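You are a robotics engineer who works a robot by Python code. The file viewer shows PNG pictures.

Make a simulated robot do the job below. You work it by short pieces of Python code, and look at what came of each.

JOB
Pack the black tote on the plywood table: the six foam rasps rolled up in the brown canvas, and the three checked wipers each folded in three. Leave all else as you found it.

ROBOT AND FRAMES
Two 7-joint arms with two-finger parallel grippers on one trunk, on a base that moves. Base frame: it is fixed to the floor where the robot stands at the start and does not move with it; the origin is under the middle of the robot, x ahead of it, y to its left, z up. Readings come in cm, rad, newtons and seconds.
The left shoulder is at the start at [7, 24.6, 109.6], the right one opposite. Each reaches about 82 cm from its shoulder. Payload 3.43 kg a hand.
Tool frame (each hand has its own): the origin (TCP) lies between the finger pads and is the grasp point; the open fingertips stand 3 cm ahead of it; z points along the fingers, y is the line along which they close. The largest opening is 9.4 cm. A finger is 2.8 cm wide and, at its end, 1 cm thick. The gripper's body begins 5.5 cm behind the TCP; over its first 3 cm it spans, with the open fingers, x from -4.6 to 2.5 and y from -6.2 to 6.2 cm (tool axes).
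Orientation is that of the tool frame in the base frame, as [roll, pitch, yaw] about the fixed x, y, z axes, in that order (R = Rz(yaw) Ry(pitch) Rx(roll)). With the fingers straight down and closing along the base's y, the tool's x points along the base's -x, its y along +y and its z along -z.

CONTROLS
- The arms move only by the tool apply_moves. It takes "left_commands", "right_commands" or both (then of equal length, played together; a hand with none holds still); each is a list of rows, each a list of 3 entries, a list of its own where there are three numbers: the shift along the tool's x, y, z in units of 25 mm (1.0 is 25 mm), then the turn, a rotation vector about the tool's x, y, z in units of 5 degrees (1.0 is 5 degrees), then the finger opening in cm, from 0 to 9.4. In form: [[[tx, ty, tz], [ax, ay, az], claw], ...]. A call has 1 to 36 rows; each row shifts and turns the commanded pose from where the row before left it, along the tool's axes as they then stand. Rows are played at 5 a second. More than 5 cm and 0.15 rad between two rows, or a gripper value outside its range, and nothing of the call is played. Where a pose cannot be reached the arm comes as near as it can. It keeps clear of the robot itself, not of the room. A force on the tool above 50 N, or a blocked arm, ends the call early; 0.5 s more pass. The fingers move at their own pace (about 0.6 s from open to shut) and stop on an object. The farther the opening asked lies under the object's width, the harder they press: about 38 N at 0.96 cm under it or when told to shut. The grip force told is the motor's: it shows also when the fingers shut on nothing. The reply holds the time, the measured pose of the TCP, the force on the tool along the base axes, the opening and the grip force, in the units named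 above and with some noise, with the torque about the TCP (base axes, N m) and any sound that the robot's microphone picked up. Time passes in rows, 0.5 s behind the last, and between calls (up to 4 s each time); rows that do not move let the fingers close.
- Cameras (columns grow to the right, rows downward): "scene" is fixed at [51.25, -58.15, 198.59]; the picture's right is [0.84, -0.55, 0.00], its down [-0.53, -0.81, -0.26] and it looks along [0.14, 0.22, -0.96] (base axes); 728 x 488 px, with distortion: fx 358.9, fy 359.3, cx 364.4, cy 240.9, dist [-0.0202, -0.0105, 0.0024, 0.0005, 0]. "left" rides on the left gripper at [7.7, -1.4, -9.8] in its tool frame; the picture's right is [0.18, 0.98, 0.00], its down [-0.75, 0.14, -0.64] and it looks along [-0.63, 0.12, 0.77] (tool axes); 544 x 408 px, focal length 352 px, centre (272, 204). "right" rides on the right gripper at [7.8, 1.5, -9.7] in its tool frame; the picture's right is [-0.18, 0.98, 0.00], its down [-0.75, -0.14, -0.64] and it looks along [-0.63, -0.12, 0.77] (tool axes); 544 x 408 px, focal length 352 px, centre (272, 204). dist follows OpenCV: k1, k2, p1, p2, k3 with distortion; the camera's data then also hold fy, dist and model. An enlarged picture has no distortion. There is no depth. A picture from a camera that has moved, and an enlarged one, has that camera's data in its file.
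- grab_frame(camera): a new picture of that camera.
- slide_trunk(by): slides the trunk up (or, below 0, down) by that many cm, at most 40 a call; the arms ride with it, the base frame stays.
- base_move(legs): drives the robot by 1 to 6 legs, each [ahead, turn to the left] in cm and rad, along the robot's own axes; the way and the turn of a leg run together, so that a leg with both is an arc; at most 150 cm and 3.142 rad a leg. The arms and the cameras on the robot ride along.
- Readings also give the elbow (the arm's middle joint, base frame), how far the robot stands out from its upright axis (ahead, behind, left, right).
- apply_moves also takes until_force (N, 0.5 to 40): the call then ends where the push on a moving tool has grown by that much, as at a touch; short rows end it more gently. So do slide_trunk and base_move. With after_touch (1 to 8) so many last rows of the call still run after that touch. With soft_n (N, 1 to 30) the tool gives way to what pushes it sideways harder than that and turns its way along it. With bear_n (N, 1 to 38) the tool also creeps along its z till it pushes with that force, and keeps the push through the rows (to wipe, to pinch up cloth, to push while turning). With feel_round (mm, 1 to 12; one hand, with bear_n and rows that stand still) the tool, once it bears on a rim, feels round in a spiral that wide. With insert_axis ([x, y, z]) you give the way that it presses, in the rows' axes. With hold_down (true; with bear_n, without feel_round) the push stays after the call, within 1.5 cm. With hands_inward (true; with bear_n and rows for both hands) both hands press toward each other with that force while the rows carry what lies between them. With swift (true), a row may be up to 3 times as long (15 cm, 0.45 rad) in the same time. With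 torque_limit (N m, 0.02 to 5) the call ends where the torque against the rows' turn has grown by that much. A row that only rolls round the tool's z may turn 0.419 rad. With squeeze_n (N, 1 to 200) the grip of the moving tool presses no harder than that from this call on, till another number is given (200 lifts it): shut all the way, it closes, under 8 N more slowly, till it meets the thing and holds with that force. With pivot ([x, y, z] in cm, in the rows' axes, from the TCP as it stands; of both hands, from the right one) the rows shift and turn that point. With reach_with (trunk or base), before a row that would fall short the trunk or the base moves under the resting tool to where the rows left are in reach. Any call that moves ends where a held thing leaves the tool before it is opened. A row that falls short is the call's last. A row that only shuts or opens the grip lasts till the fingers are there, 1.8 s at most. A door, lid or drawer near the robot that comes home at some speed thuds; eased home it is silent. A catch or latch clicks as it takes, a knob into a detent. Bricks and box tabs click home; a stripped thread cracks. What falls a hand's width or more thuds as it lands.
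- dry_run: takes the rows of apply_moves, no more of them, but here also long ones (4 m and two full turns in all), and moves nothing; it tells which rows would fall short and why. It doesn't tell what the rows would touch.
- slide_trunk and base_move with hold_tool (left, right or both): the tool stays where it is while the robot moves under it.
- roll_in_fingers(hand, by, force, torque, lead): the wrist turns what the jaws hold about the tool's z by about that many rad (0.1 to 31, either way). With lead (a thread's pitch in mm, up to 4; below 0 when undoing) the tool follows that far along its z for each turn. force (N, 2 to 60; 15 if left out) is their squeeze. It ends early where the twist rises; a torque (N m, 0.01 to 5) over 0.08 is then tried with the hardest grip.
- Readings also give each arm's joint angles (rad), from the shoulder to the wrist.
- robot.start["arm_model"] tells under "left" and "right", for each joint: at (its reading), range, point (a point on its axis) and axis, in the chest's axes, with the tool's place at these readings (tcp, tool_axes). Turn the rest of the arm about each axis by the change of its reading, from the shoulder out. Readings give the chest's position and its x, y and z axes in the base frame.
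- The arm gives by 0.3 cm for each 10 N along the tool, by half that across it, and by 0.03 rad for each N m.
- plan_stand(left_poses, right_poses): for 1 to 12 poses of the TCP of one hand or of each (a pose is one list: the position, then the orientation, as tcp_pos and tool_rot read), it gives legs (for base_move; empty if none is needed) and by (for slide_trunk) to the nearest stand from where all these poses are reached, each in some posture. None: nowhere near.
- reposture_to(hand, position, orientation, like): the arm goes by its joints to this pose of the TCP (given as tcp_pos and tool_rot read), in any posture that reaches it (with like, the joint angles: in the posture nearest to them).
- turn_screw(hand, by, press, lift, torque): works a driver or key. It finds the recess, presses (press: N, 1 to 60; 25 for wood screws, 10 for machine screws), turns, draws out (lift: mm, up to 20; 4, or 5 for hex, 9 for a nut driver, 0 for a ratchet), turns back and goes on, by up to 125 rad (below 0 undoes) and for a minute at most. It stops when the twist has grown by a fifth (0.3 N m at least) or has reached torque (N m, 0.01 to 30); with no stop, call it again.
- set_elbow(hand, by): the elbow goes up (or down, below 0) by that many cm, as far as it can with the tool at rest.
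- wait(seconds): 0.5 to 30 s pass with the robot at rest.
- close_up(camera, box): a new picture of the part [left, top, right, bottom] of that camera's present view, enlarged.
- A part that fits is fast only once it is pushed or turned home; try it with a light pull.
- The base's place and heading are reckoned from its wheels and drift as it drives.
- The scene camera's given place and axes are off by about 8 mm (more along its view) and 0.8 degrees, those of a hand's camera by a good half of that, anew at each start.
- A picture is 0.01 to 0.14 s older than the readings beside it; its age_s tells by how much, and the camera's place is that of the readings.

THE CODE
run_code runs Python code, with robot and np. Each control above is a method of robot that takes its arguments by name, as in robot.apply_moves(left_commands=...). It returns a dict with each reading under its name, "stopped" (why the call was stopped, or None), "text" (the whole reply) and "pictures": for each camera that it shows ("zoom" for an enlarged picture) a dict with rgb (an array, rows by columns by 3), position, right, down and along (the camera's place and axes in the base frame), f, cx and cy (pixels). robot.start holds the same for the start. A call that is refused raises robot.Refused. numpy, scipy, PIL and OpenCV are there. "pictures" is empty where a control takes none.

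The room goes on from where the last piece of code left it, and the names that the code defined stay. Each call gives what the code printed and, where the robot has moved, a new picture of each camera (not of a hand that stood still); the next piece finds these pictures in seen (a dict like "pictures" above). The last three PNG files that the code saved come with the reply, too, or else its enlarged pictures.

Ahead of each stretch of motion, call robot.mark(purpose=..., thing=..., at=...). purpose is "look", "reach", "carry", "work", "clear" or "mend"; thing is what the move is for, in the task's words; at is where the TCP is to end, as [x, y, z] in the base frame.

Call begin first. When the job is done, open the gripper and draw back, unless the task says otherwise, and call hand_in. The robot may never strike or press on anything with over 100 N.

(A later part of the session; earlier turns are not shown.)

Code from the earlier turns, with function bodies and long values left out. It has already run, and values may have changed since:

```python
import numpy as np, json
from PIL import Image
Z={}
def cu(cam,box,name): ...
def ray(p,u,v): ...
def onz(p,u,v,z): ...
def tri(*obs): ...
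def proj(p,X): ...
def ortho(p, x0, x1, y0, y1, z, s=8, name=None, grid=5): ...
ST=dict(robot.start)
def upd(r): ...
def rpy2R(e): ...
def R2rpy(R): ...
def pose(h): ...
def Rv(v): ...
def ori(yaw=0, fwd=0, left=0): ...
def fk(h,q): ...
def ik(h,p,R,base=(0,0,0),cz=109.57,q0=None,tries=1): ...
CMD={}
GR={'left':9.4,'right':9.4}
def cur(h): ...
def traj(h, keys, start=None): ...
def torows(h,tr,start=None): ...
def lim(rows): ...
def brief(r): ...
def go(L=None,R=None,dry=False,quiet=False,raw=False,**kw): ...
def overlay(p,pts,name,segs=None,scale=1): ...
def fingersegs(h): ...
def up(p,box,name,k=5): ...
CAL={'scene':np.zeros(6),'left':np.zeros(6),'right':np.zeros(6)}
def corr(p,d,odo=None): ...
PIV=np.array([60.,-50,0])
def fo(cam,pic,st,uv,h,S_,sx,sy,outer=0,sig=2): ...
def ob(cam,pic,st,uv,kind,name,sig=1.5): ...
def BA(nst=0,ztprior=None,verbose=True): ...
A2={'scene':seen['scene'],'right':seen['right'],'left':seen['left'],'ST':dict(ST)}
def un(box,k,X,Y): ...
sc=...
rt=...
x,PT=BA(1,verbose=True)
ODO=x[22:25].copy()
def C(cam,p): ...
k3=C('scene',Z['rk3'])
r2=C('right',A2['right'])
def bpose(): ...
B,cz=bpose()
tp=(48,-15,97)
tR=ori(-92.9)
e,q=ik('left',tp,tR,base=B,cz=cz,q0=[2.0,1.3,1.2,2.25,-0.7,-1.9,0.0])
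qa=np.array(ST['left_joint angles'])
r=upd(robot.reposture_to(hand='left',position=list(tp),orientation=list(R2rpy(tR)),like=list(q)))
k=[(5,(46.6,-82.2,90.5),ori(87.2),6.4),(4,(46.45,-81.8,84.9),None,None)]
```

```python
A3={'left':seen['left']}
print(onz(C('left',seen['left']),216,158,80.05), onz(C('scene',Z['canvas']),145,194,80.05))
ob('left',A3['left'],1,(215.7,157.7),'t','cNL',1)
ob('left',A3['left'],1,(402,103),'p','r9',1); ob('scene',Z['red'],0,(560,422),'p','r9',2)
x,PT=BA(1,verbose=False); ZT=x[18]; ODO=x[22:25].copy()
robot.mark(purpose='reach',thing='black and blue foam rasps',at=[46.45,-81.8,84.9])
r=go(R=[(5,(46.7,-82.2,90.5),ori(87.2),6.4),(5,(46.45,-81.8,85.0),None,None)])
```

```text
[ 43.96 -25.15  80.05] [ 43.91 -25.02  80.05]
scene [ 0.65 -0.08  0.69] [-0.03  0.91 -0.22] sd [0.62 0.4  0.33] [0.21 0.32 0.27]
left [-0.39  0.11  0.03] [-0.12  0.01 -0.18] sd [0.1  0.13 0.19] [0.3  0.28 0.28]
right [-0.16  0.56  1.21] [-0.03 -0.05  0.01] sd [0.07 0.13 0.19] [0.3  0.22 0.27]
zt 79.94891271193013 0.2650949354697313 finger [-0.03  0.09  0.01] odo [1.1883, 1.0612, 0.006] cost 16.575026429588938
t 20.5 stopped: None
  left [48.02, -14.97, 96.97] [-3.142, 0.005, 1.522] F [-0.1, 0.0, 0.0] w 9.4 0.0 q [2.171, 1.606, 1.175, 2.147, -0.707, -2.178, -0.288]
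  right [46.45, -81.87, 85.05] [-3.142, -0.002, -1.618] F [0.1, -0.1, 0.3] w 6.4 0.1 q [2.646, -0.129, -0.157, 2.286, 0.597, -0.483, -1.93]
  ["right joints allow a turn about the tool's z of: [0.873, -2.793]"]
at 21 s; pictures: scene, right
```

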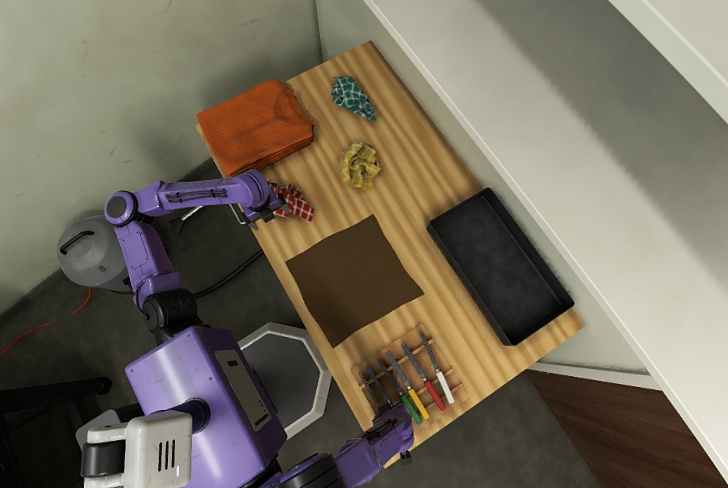

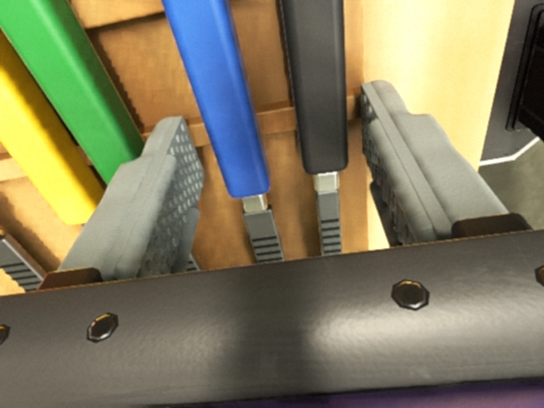

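```python
A4={'right':seen['right']}
up(seen['right'],(150,60,400,270),'a',4)
r4=C('right',A4['right'])
print(tri((r4,255,205),(C('scene',Z['rk3']),272,438),(C('right',A2['right']),*un((80,0),3,845,265))))
print(tri((r4,326,182),(C('scene',Z['rk3']),229,479),(C('right',A2['right']),*un((80,0),3,969,224))))
overlay(r4,[],'b',fingersegs('right'),2)
```

```text
(array([ 48.09, -79.22,  82.79]), [0.08, 0.04, 0.04])
(array([ 44.94, -79.66,  82.75]), [0.01, 0.03, 0.03])
at 21 s; pictures: a.png, b.png
```

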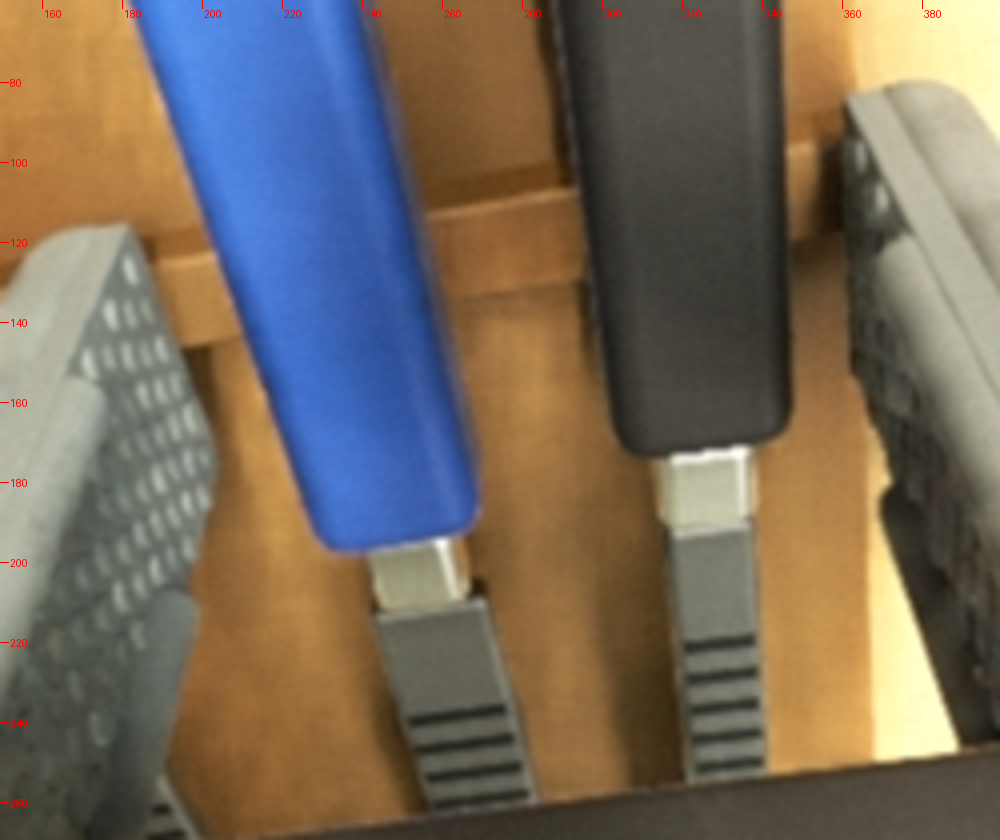

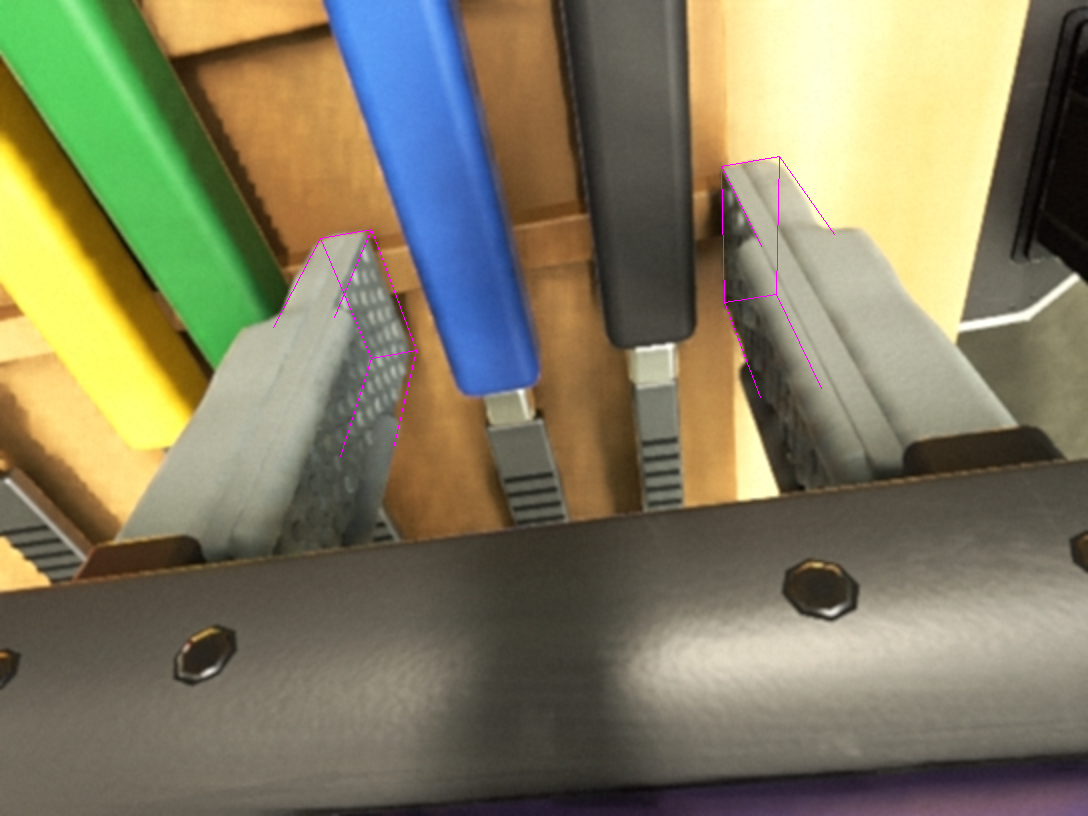

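```python
r=go(R=[(1,(46.45,-81.8,84.8),None,6.4),(2,None,None,0.0)],squeeze_n=20)
w=ST['right_gripper_width']
if 3.0<w<4.2:
    robot.mark(purpose='carry',thing='black and blue foam rasps',at=[47.5,-77,90])
    r=go(R=[(2,(46.45,-81.8,87.0),None,None),(3,(47.5,-76,90),None,None)])
    print(ST['right_wrist_torque'])
```

```text
t 26.0 stopped: None
  left [48.01, -14.96, 96.97] [-3.142, 0.005, 1.522] F [0.0, 0.0, 0.0] w 9.4 0.0 q [2.171, 1.606, 1.175, 2.147, -0.707, -2.178, -0.288]
  right [46.46, -81.81, 84.83] [3.14, -0.002, -1.618] F [-0.4, -0.5, 1.3] w 3.53 18.5 q [2.637, -0.129, -0.155, 2.285, 0.597, -0.478, -1.93]
  ["right joints allow a turn about the tool's z of: [0.873, -2.793]"]
t 27.5 stopped: None
  left [48.02, -14.96, 96.97] [-3.142, 0.005, 1.522] F [-0.2, -0.1, 0.1] w 9.4 0.0 q [2.171, 1.604, 1.176, 2.147, -0.703, -2.182, -0.286]
  right [47.48, -76.05, 89.95] [3.14, -0.002, -1.618] F [0.1, -0.4, -1.5] w 3.53 18.2 q [2.824, -0.218, 0.009, 2.272, 0.552, -0.67, -1.607]
  ["right joints allow a turn about the tool's z of: [0.349, -2.967]"]
[0.05, 0.01, -0.01]
at 28 s; pictures: scene, right
```

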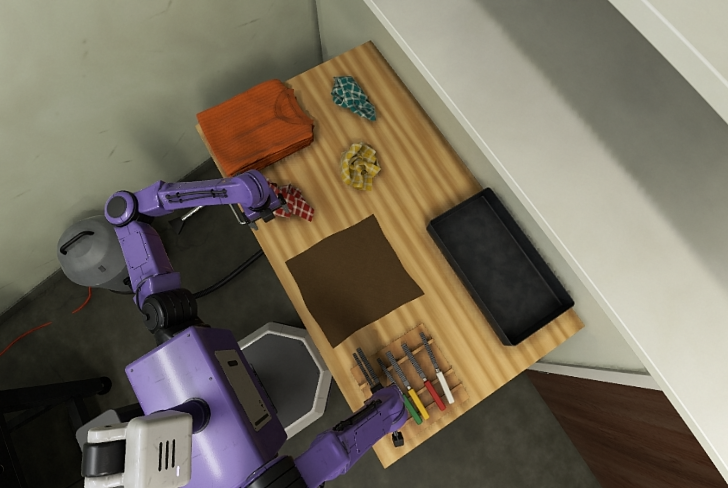

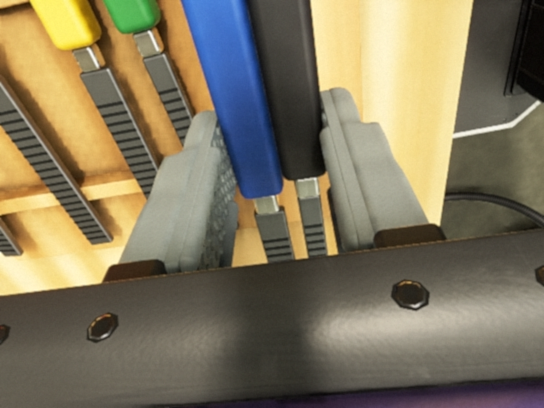

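```python
k=[(5,(52,-57,90),ori(87.1),None),(3,(53.7,-46.3,87.5),None,None),(3,(53.85,-45.0,84.1),None,None)]
go(R=k,dry=True)
robot.mark(purpose='carry',thing='black and blue foam rasps',at=[53.85,-45,83.3])
r=go(R=k)
r=go(R=[(4,(53.85,-45.0,83.0),None,None)],until_force=3.5)
print(ST['right_elbow'])
```

```text
{'right_commands': array([4.52, 0.  ])} 11 every row is in reach
t 32.4 stopped: None
  left [48.02, -14.94, 96.97] [-3.142, 0.005, 1.522] F [0.1, 0.1, 0.3] w 9.4 0.0 q [2.173, 1.604, 1.176, 2.147, -0.703, -2.182, -0.286]
  right [53.79, -44.99, 84.04] [3.14, -0.002, -1.618] F [0.0, 0.0, -1.2] w 3.53 17.7 q [2.145, -0.272, 0.759, 1.443, -0.384, -1.03, -0.145]
  ["right joints allow a turn about the tool's z of: [0.349, -3.316]"]
t 33.9 stopped: stopped in row 4 (right hand): the force on the tool changed by as much as was asked; the commanded pose now lies on the row's line, as far along as the tool got
  left [48.0, -14.95, 96.95] [-3.142, 0.005, 1.522] F [0.0, 0.0, 0.1] w 9.4 0.0 q [2.169, 1.606, 1.175, 2.147, -0.709, -2.178, -0.29]
  right [53.8, -44.98, 83.29] [3.14, -0.002, -1.618] F [-0.3, -0.4, 1.2] w 3.53 18.3 q [2.091, -0.25, 0.787, 1.435, -0.463, -1.049, -0.096]
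  ["right joints allow a turn about the tool's z of: [0.524, -3.316]", "stopped in row 4 (right hand): the force on the tool changed by as much as was asked; the commanded pose now lies on the row's line, as far along as the tool got"]
[40.7, -69.1, 121.6]
at 34 s; pictures: scene, right
```

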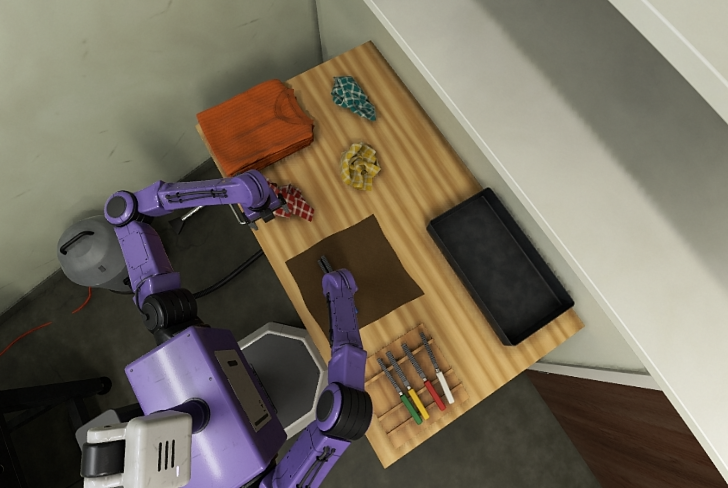

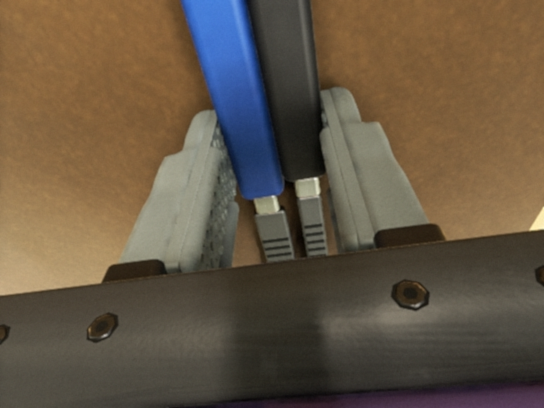

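```python
for ya,yb in ((0,-90.7),(180,269.3)):
    k=[(2,None,None,4.6),(3,(53.8,-45.5,89),None,None),(11,(54,-64,92),ori(ya),6.2),(11,(54.05,-81.5,90),ori(yb),None),(4,(54.05,-81.9,84.8),None,None)]
    go(R=k,dry=True)
for ya,yb in ((0,-92.9),(180,267.1)):
    k=[(2,None,None,4.6),(3,(53.8,-45.5,89),None,None),(11,(54,-42,92),ori(ya),6.2),(11,(54.05,-38.5,90),ori(yb),None),(4,(54.05,-38.2,84.2),None,None)]
    go(R=k,dry=True)
```

```text
{'right_commands': array([2.63, 0.14])} 31 every row is in reach
{'right_commands': array([2.63, 0.15])} 31 right hand would fall short: row 30 (row 30: joint 3, 7 at its end (1 is at the shoulder); short by 1.8 cm and 0.017 rad; another posture of the arm reaches the last pose; with reach_with the robot looks for a place from which the rows are in reach)
{'right_commands': array([2.64, 0.15])} 31 right hand would fall short: row 27, 29, 30, 31 (row 27: the arm would meet the robot's body; short by 0.3 cm and 0.122 rad; another posture of the arm reaches the last pose; with reach_with the robot looks for a place from which the rows are in reach)
{'right_commands': array([2.64, 0.15])} 31 every row is in reach
at 36 s; pictures: scene
```

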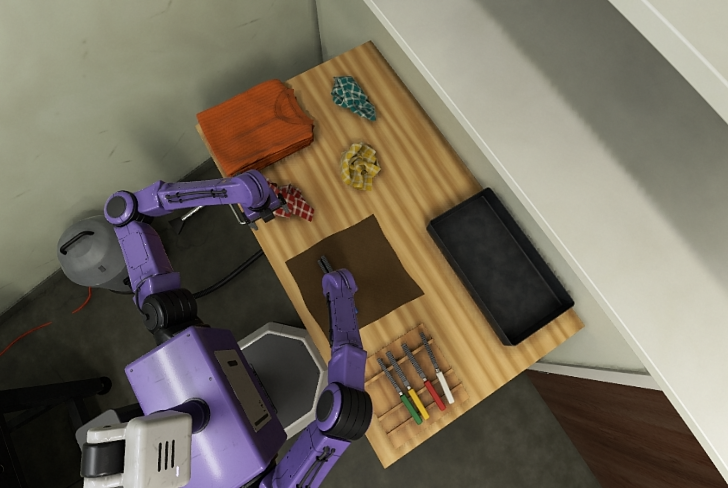

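```python
robot.mark(purpose='reach',thing='green and yellow foam rasps',at=[54.05,-81.9,84.8])
k=[(2,None,None,4.5),(3,(53.8,-45.5,89),None,None),(11,(54,-64,92),ori(0),6.2),(11,(54.05,-81.6,89.5),ori(-90.7),None),(4,(54.05,-81.9,84.8),None,None)]
r=go(R=k)
p=cu('scene',[290,235,390,325],'cv')
ortho(C('scene',p),42,66,-60,-22,81.3,s=25,name='a',grid=2)
```

```text
t 42.7 stopped: None
  left [48.01, -14.96, 96.98] [-3.142, 0.005, 1.522] F [-0.1, -0.1, 0.1] w 9.4 0.1 q [2.169, 1.606, 1.175, 2.149, -0.709, -2.176, -0.29]
  right [53.91, -81.95, 84.76] [-3.138, -0.002, 1.552] F [-0.5, 0.5, 0.1] w 6.23 0.1 q [2.508, -0.03, -0.117, 1.997, 0.346, -0.613, 1.492]
  ["right joints allow a turn about the tool's z of: [1.571, -5.76]"]
at 43 s; pictures: scene, right, cv.png, a.png
```

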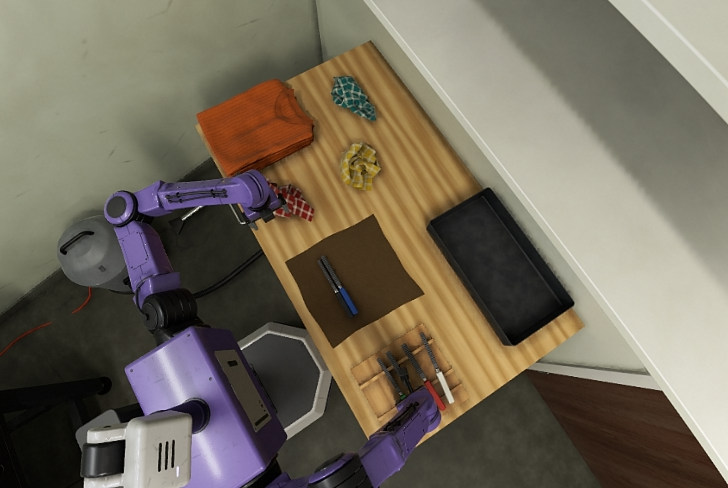

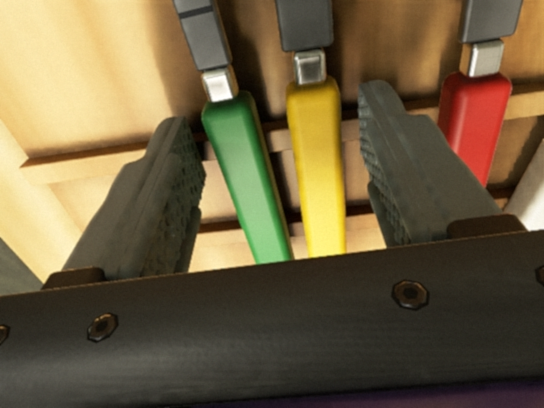

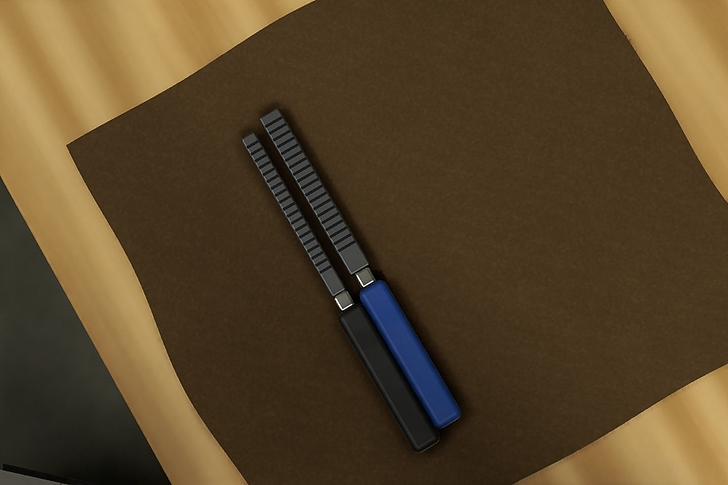

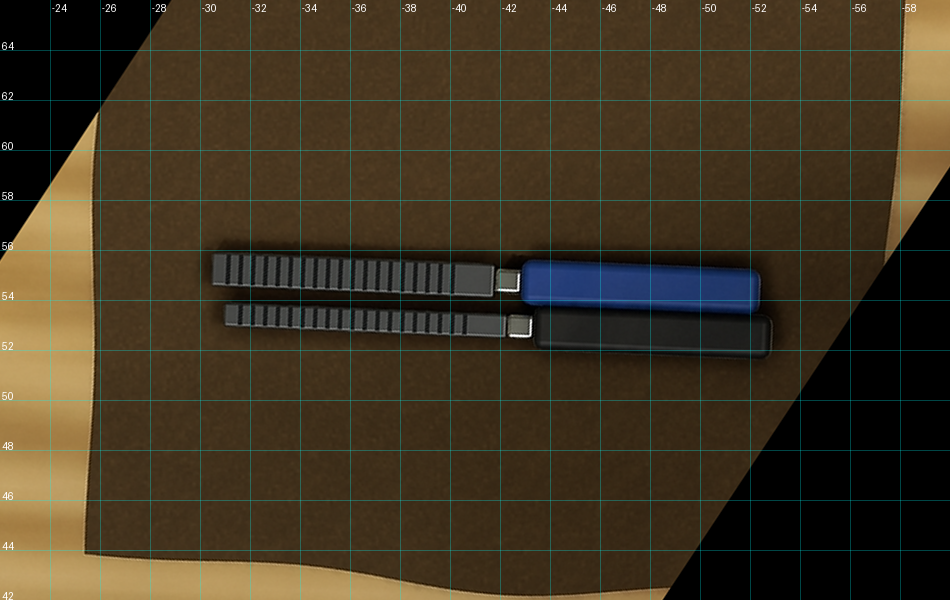

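```python
r=go(R=[(1,(54.0,-81.95,84.75),None,6.2),(2,None,None,0.0)],squeeze_n=20,quiet=True)
w=ST['right_gripper_width']; print(w,ST['right_gripper_force'],ST['right_ft_force'])
if 3.0<w<4.2:
    robot.mark(purpose='carry',thing='green and yellow foam rasps',at=[54.05,-38.05,84.3])
    k=[(3,(54.0,-81.5,89),None,None),(11,(54.5,-60,91),ori(-1.5),None),(11,(54.05,-38.6,88.5),ori(87.6),None),(3,(54.05,-38.05,85.2),None,None)]
    go(R=k,dry=True)
    r=go(R=k)
    p=cu('scene',[290,235,390,325],'cv')
```

```text
3.53 18.4 [-0.4, 0.5, 0.3]
{'right_commands': array([2.52, 0.14])} 28 every row is in reach
t 54.4 stopped: None
  left [48.0, -14.94, 96.96] [-3.142, 0.005, 1.522] F [-0.7, 0.0, 0.1] w 9.4 0.1 q [2.171, 1.606, 1.175, 2.147, -0.709, -2.178, -0.288]
  right [54.05, -38.04, 85.17] [-3.14, 0.003, -1.614] F [0.3, 0.4, -1.2] w 3.53 18.5 q [1.897, -0.325, 1.005, 1.155, -0.588, -1.337, 0.087]
  ["right joints allow a turn about the tool's z of: [0.524, -3.491]"]
at 54 s; pictures: scene, right, cv.png
```

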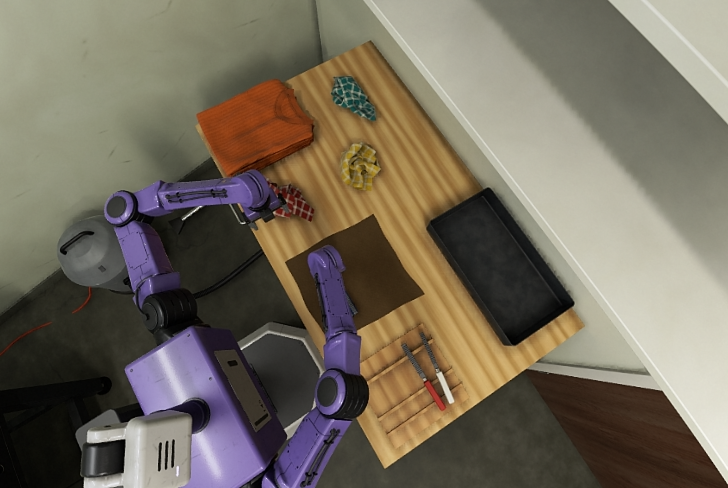

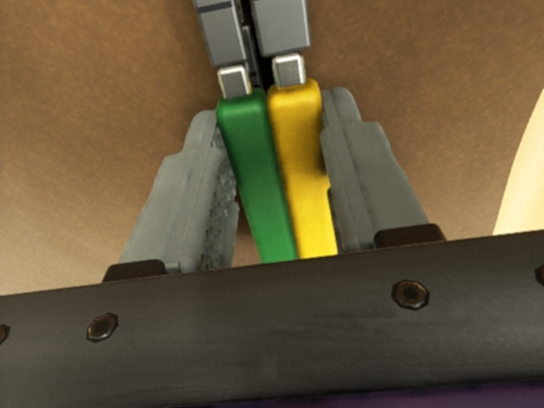

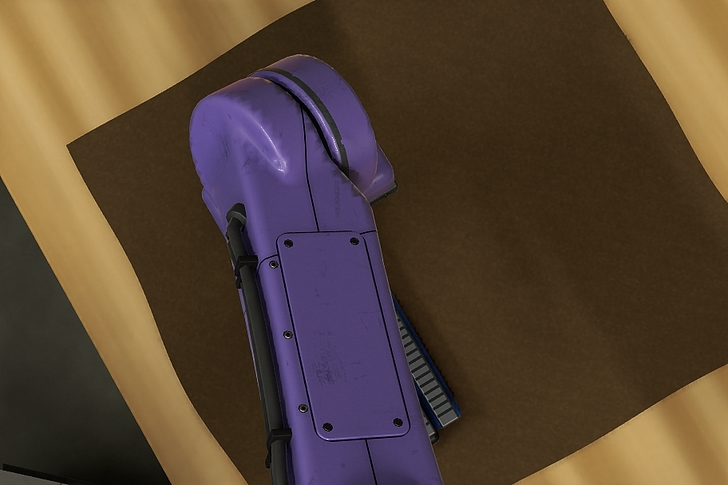

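```python
r=go(R=[(5,(54.05,-38.05,83.7),None,None)],until_force=3.0)
print(ST['right_wrist_torque'])
```

```text
t 58.0 stopped: stopped in row 5 (right hand): the force on the tool changed by as much as was asked; the commanded pose now lies on the row's line, as far along as the tool got
  left [48.0, -14.96, 96.96] [-3.142, 0.005, 1.522] F [0.0, -0.1, -0.3] w 9.4 0.1 q [2.169, 1.606, 1.175, 2.147, -0.709, -2.178, -0.288]
  right [54.07, -38.08, 84.14] [-3.14, 0.0, -1.614] F [-0.6, 0.2, 1.0] w 3.53 17.8 q [1.88, -0.335, 0.988, 1.145, -0.595, -1.321, 0.079]
  ["right joints allow a turn about the tool's z of: [0.524, -3.316]", "stopped in row 5 (right hand): the force on the tool changed by as much as was asked; the commanded pose now lies on the row's line, as far along as the tool got"]
[-0.08, -0.03, -0.01]
at 58 s; pictures: scene, right
```

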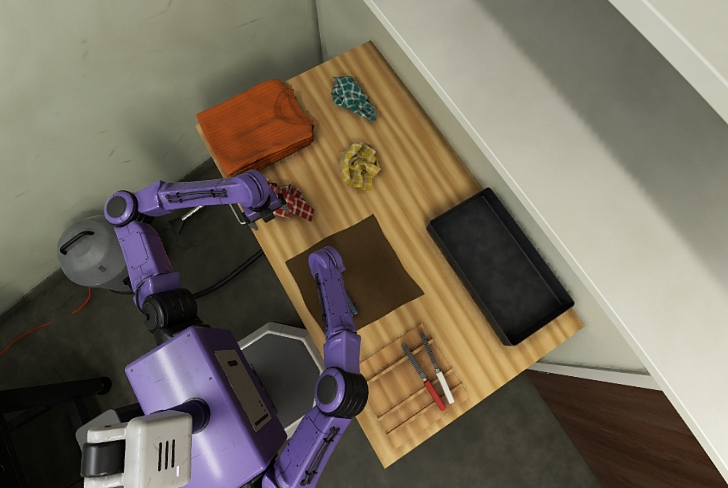

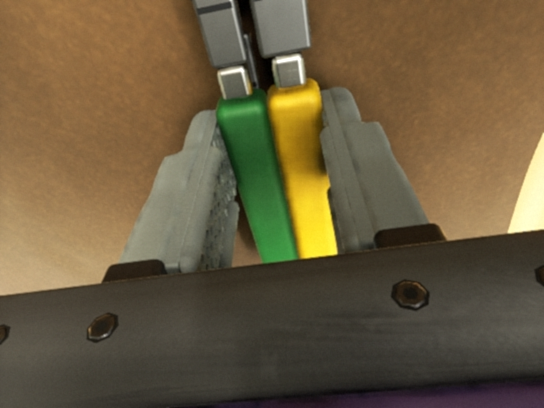

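```python
robot.mark(purpose='reach',thing='red and white foam rasps',at=[63.15,-82.8,84.8])
k=[(2,None,None,4.4),(3,(54.07,-38.5,89.5),None,None),(6,(59,-62,92),ori(86),8.0),(6,(63.15,-82.3,89.5),ori(85),None),(4,(63.15,-82.8,84.8),None,None)]
go(R=k,dry=True)
r=go(R=k)
p=cu('scene',[290,235,390,325],'cv')
ortho(C('scene',p),42,66,-60,-22,82.2,s=25,name='a',grid=2)
```

```text
{'right_commands': array([5.21, 0.  ])} 21 every row is in reach
Traceback (most recent call last):
  File "code31", line 4, in <module>
    r=go(R=k)
  File "code10", line 46, in go
    r=upd(robot.apply_moves(**a,**kw)); PIC.update(r['pictures'])
          ~~~~~~~~~~~~~~~~~^^^^^^^^^^
Refused: row 9 steps farther than a row can; nothing moved
at 58 s; pictures: scene
```

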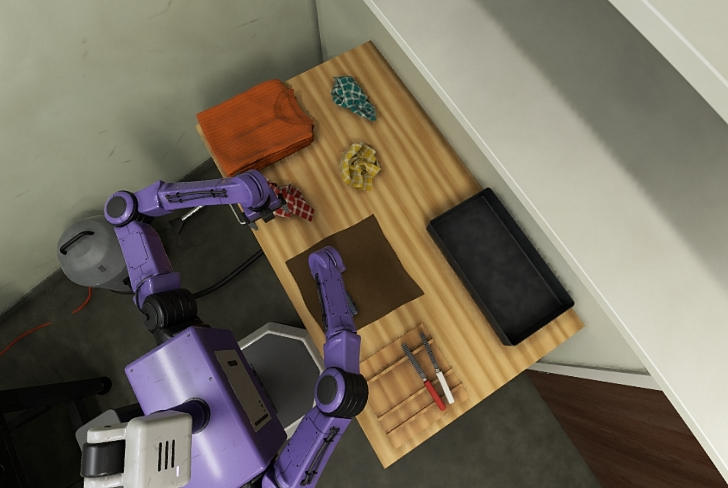

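```python
k=[(2,None,None,4.4),(3,(54.07,-38.5,89.5),None,None),(7,(59,-62,92),ori(86),8.0),(7,(63.15,-82.3,89.5),ori(85),None),(4,(63.15,-82.8,84.8),None,None)]
r=go(R=k)
p=cu('scene',[290,235,390,325],'cv')
ortho(C('scene',p),42,66,-60,-22,82.2,s=25,name='a',grid=2)
```

```text
t 65.5 stopped: None
  left [48.0, -14.97, 96.98] [-3.142, 0.005, 1.522] F [-0.2, -0.2, -0.2] w 9.4 0.0 q [2.169, 1.606, 1.175, 2.147, -0.709, -2.176, -0.29]
  right [63.01, -82.81, 84.78] [3.138, -0.002, -1.656] F [0.1, 0.3, 0.0] w 8.03 0.0 q [2.023, 0.791, 0.777, 1.592, -0.859, -1.332, -0.527]
  ["right joints allow a turn about the tool's z of: [4.712, -2.618]"]
at 65 s; pictures: scene, right, cv.png, a.png
```

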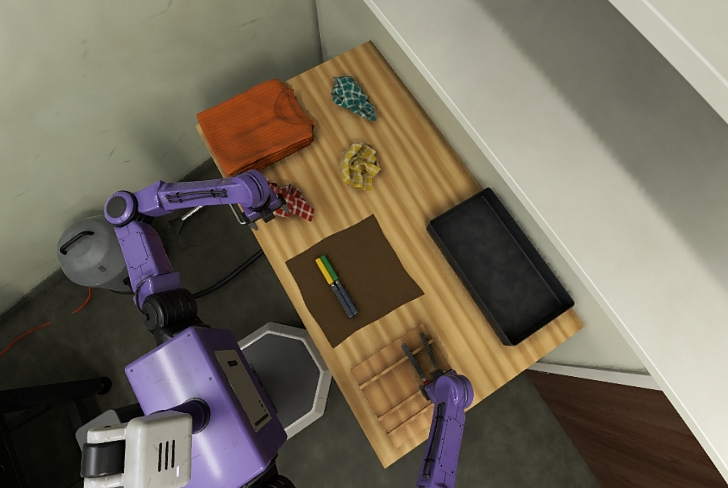

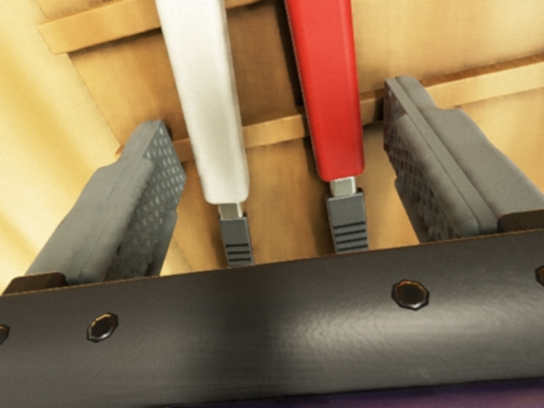

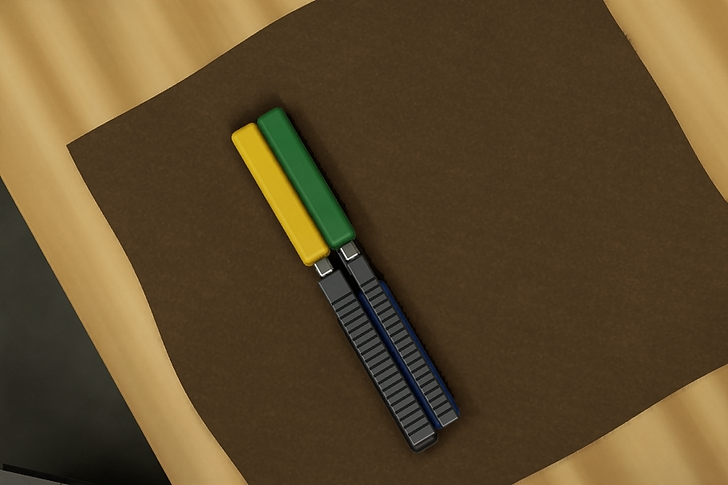

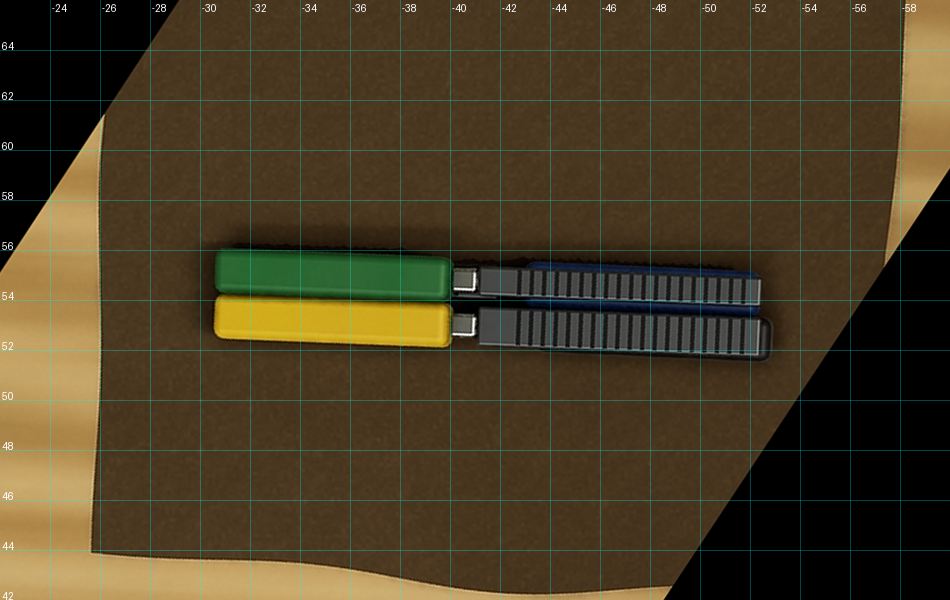

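```python
r=go(R=[(1,(63.1,-82.8,84.78),None,8.0),(3,None,None,0.0)],squeeze_n=20,quiet=True)
w=ST['right_gripper_width']; print(w,ST['right_gripper_force'],ST['right_ft_force'])
if 3.0<w<3.8:
    robot.mark(purpose='carry',thing='red and white foam rasps',at=[53.72,-45,85.1])
    k=[(3,(63,-82.3,89.5),None,None),(6,(58,-63,91),ori(86.5),None),(6,(53.8,-45.6,89),ori(87.6),None),(3,(53.72,-45.0,86.0),None,None)]
    r=go(R=k)
```

```text
3.54 17.3 [-0.5, 0.7, -1.3]
t 75.2 stopped: None
  left [48.03, -14.95, 96.96] [-3.142, 0.005, 1.522] F [-0.1, 0.0, 0.2] w 9.4 0.0 q [2.169, 1.606, 1.175, 2.149, -0.71, -2.176, -0.29]
  right [53.72, -44.95, 85.95] [3.138, -0.002, -1.62] F [-0.3, 0.0, -1.1] w 3.54 17.0 q [1.997, -0.106, 0.984, 1.456, -0.653, -1.246, 0.087]
  ["right joints allow a turn about the tool's z of: [1.571, -3.491]"]
at 75 s; pictures: scene, right
```

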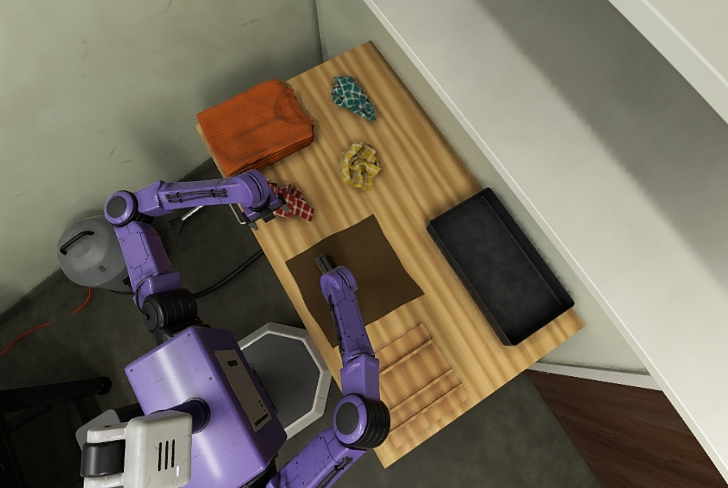

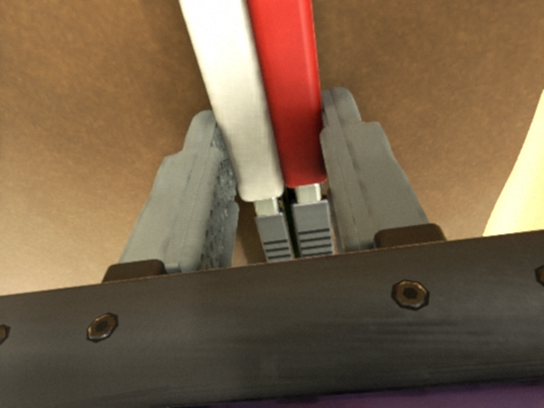

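```python
r=go(R=[(5,(53.72,-45.0,84.5),None,None)],until_force=3.0)
pr=pose('right')[0]
if r['stopped'] and pr[2]<85.6:
    robot.mark(purpose='reach',thing='brown canvas',at=[44.05,-53.7,83.6])
    kR=[(2,None,None,4.4),(3,(pr[0],pr[1]-.3,90),None,None),(5,(45,-53,89),ori(87.5),2.8),(4,(44.05,-53.7,83.6),None,None)]
    kL=[(5,(47.3,-19,94.5),None,2.8),(5,(45.4,-28,89),ori(-92.5),None),(4,(45.2,-28.7,83.6),None,None)]
    go(L=kL,R=kR,dry=True)
```

```text
t 78.7 stopped: stopped in row 5 (right hand): the force on the tool changed by as much as was asked; the commanded pose now lies on the row's line, as far along as the tool got
  left [48.0, -14.95, 96.96] [-3.142, 0.005, 1.522] F [-0.1, 0.1, -0.4] w 9.4 0.1 q [2.169, 1.606, 1.175, 2.149, -0.709, -2.176, -0.29]
  right [53.7, -44.96, 85.25] [3.14, -0.002, -1.62] F [0.5, 0.8, -0.1] w 3.54 16.7 q [1.986, -0.115, 0.972, 1.45, -0.661, -1.23, 0.082]
  ["right joints allow a turn about the tool's z of: [1.571, -3.491]", "stopped in row 5 (right hand): the force on the tool changed by as much as was asked; the commanded pose now lies on the row's line, as far along as the tool got"]
{'left_commands': array([2.65, 0.  ]), 'right_commands': array([3.3, 0. ])} 14 every row is in reach
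at 79 s; pictures: scene, right
```

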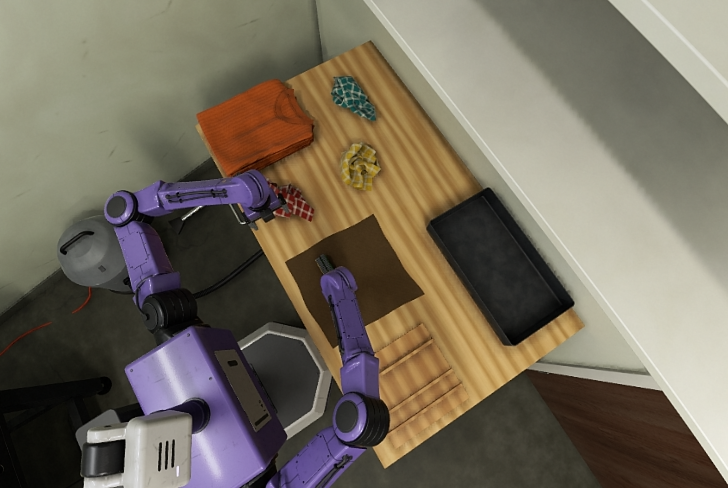

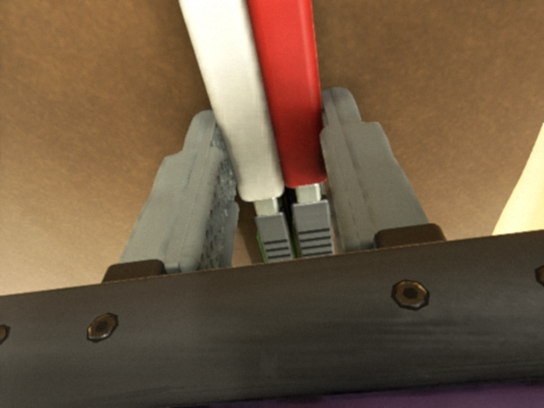

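```python
r=go(L=kL,R=kR)
p=cu('scene',[280,235,390,345],'cv')
```

```text
t 84.0 stopped: None
  left [45.23, -28.71, 83.58] [-3.14, 0.003, 1.524] F [0.4, 0.0, 0.6] w 2.78 0.0 q [1.911, 1.279, 0.965, 2.349, -1.241, -1.553, -0.093]
  right [44.03, -53.79, 83.53] [-3.138, 0.002, -1.613] F [0.1, 0.1, -0.3] w 2.74 0.0 q [2.168, 0.105, 0.883, 2.04, -0.93, -0.955, 0.281]
  ["left joints allow a turn about the tool's z of: [2.967, -3.142]", "right joints allow a turn about the tool's z of: [2.094, -3.665]"]
at 84 s; pictures: scene, right, left, cv.png
```

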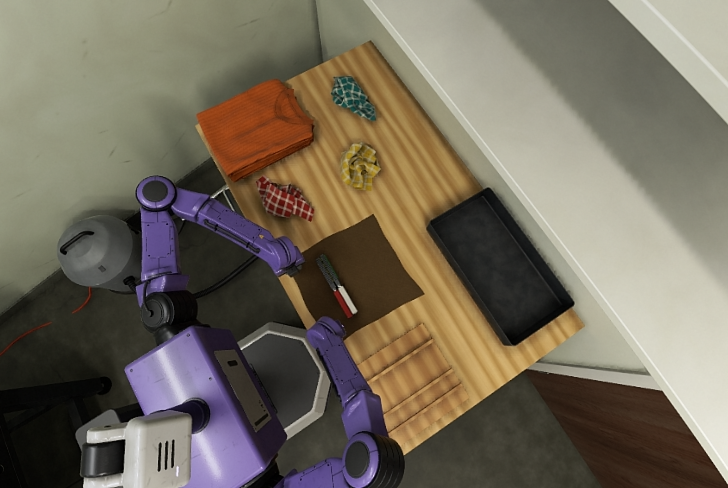

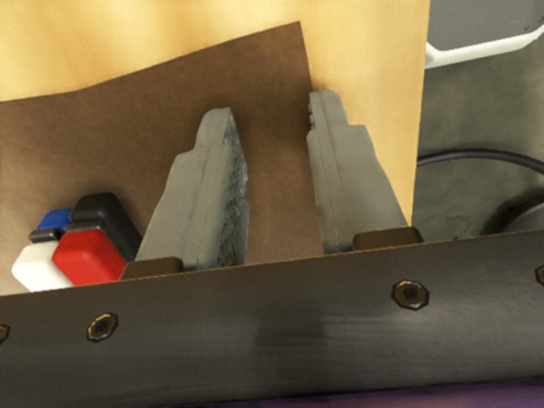

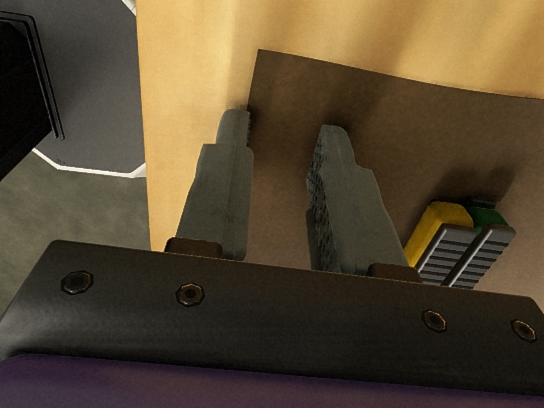

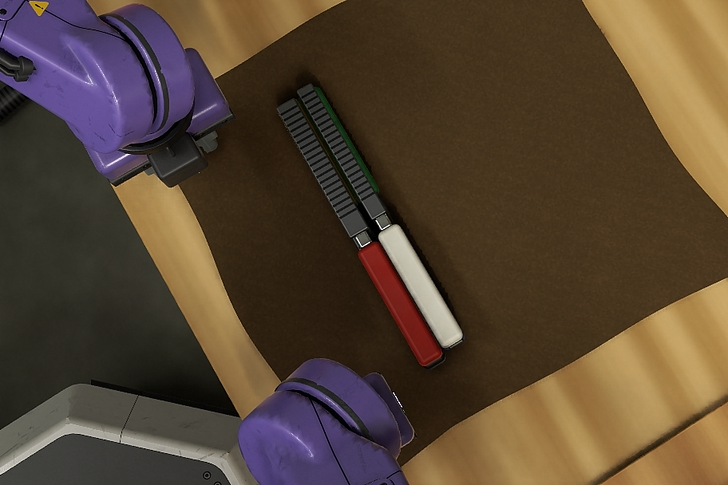

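```python
robot.mark(purpose='work',thing='brown canvas',at=[45.2,-53.7,83.0])
r=go(L=[(1,(45.5,-28.7,83.25),None,None),(3,None,None,None)],R=[(1,(44.35,-53.75,83.25),None,None),(3,None,None,None)],bear_n=5)
```

```text
t 85.0 stopped: None
  left [45.45, -28.7, 83.12] [3.14, 0.002, 1.524] F [0.2, 0.0, 6.5] w 2.78 0.1 q [1.901, 1.267, 0.96, 2.334, -1.257, -1.532, -0.099]
  right [44.28, -53.83, 83.14] [-3.14, 0.003, -1.613] F [-1.6, 1.2, 7.4] w 2.75 0.2 q [2.152, 0.101, 0.874, 2.026, -0.937, -0.951, 0.271]
  ["left joints allow a turn about the tool's z of: [2.793, -3.142]", "right joints allow a turn about the tool's z of: [2.094, -3.665]"]
at 85 s; pictures: scene, right, left
```

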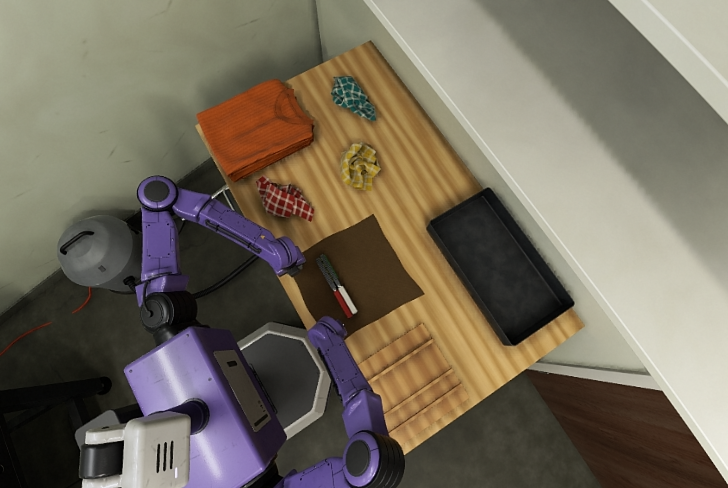

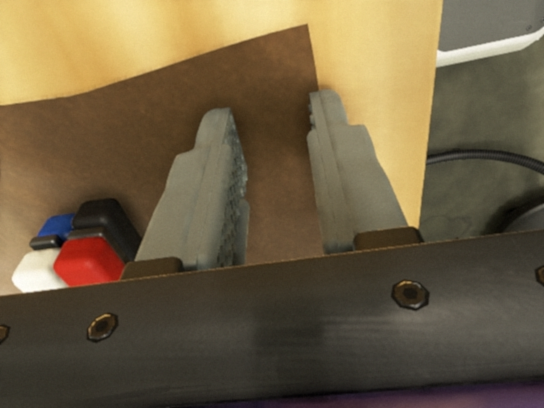

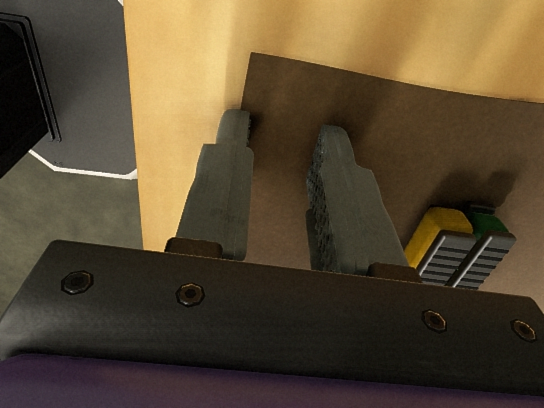

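```python
def pinch(dL=None,dR=None,force=5,sq=200):
    k={}
    for h,d,key in(('left',dL,'L'),('right',dR,'R')):
        if d is None: continue
        p,R=cur(h); d=np.array(d,float); w=GR[h]
        k[key]=[(p+d*s,R,g) for s,g in [(.25,w),(.5,w*.72),(.75,w*.45),(1,0),(1,0),(1,0),(1,0)]]
    return go(**k,raw=True,bear_n=force,squeeze_n=sq)
r=pinch((1.1,0,0),(1.1,0,0))
```

```text
t 86.6 stopped: None
  left [46.52, -28.76, 83.11] [3.142, 0.003, 1.524] F [-1.1, -0.2, 5.3] w 0.18 37.8 q [1.901, 1.237, 0.965, 2.295, -1.241, -1.52, -0.119]
  right [45.35, -53.79, 83.15] [-3.14, 0.005, -1.613] F [-1.8, 1.3, 4.9] w 0.18 37.7 q [2.14, 0.108, 0.871, 1.993, -0.92, -0.963, 0.237]
  ["left joints allow a turn about the tool's z of: [2.793, -3.142]", "right joints allow a turn about the tool's z of: [2.094, -3.665]"]
at 87 s; pictures: scene, right, left
```

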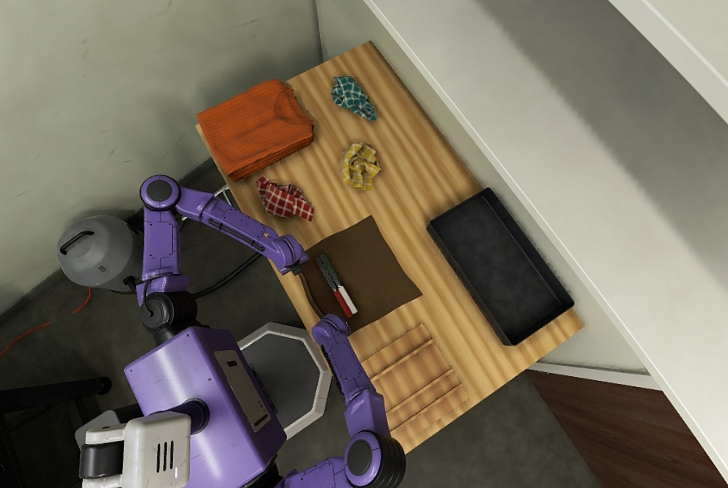

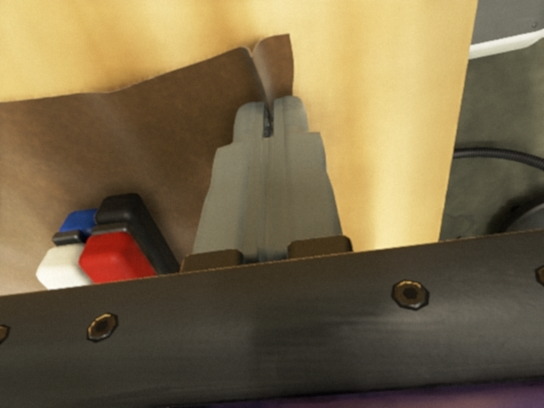

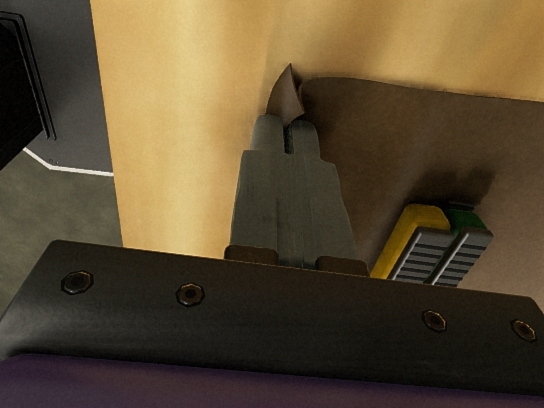

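```python
p=cu('scene',[270,200,440,355],'cv')
ortho(C('scene',p),40,82,-64,-20,82.5,s=20,name='a',grid=2)
cu('right',[20,0,380,270],'b'); cu('left',[180,30,540,300],'c')
```

```text
at 87 s; pictures: a.png, b.png, c.png
```

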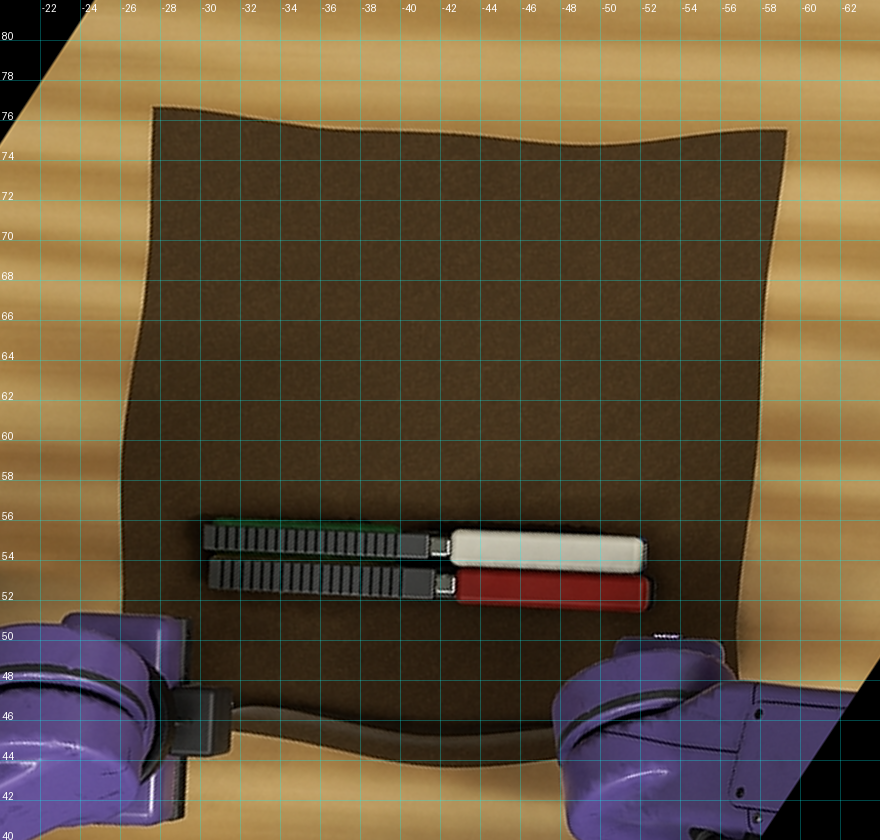

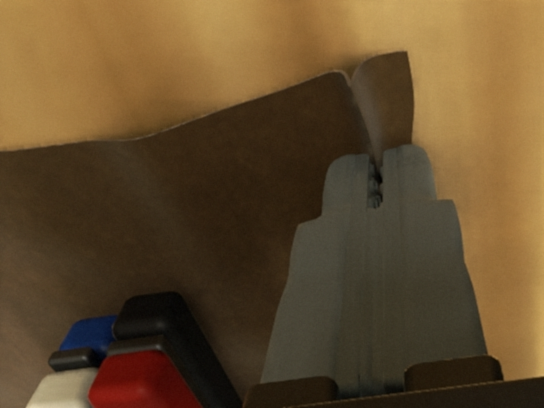

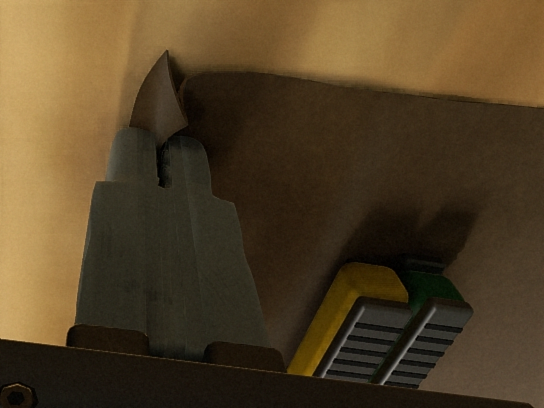

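```python
def K(n,tip,R,g=None): return (n,np.array(tip,float)-3*R[:,2],R,g)
def tip(h):
    p,R=pose(h); return p+3*R[:,2]
yl,yr=-92.5,87.5
kR=[K(3,(46.3,-53.8,82.6),ori(yr,0)),K(3,(48.6,-53.85,85.0),ori(yr,-6)),K(3,(51.6,-53.95,85.9),ori(yr,-16)),K(3,(53.6,-54.05,85.4),ori(yr,-28)),K(2,(54.7,-54.1,84.3),ori(yr,-36))]
kL=[K(3,(47.3,-28.75,82.4),ori(yl,0)),K(3,(49.5,-28.85,84.7),ori(yl,-6)),K(3,(52.4,-28.95,85.6),ori(yl,-16)),K(3,(54.4,-29.05,85.0),ori(yl,-28)),K(2,(55.6,-29.1,83.7),ori(yl,-36))]
go(L=kL,R=kR,dry=True)
```

```text
{'left_commands': array([1.25, 0.07]), 'right_commands': array([1.28, 0.07])} 14 every row is in reach
at 87 s; pictures: scene
```

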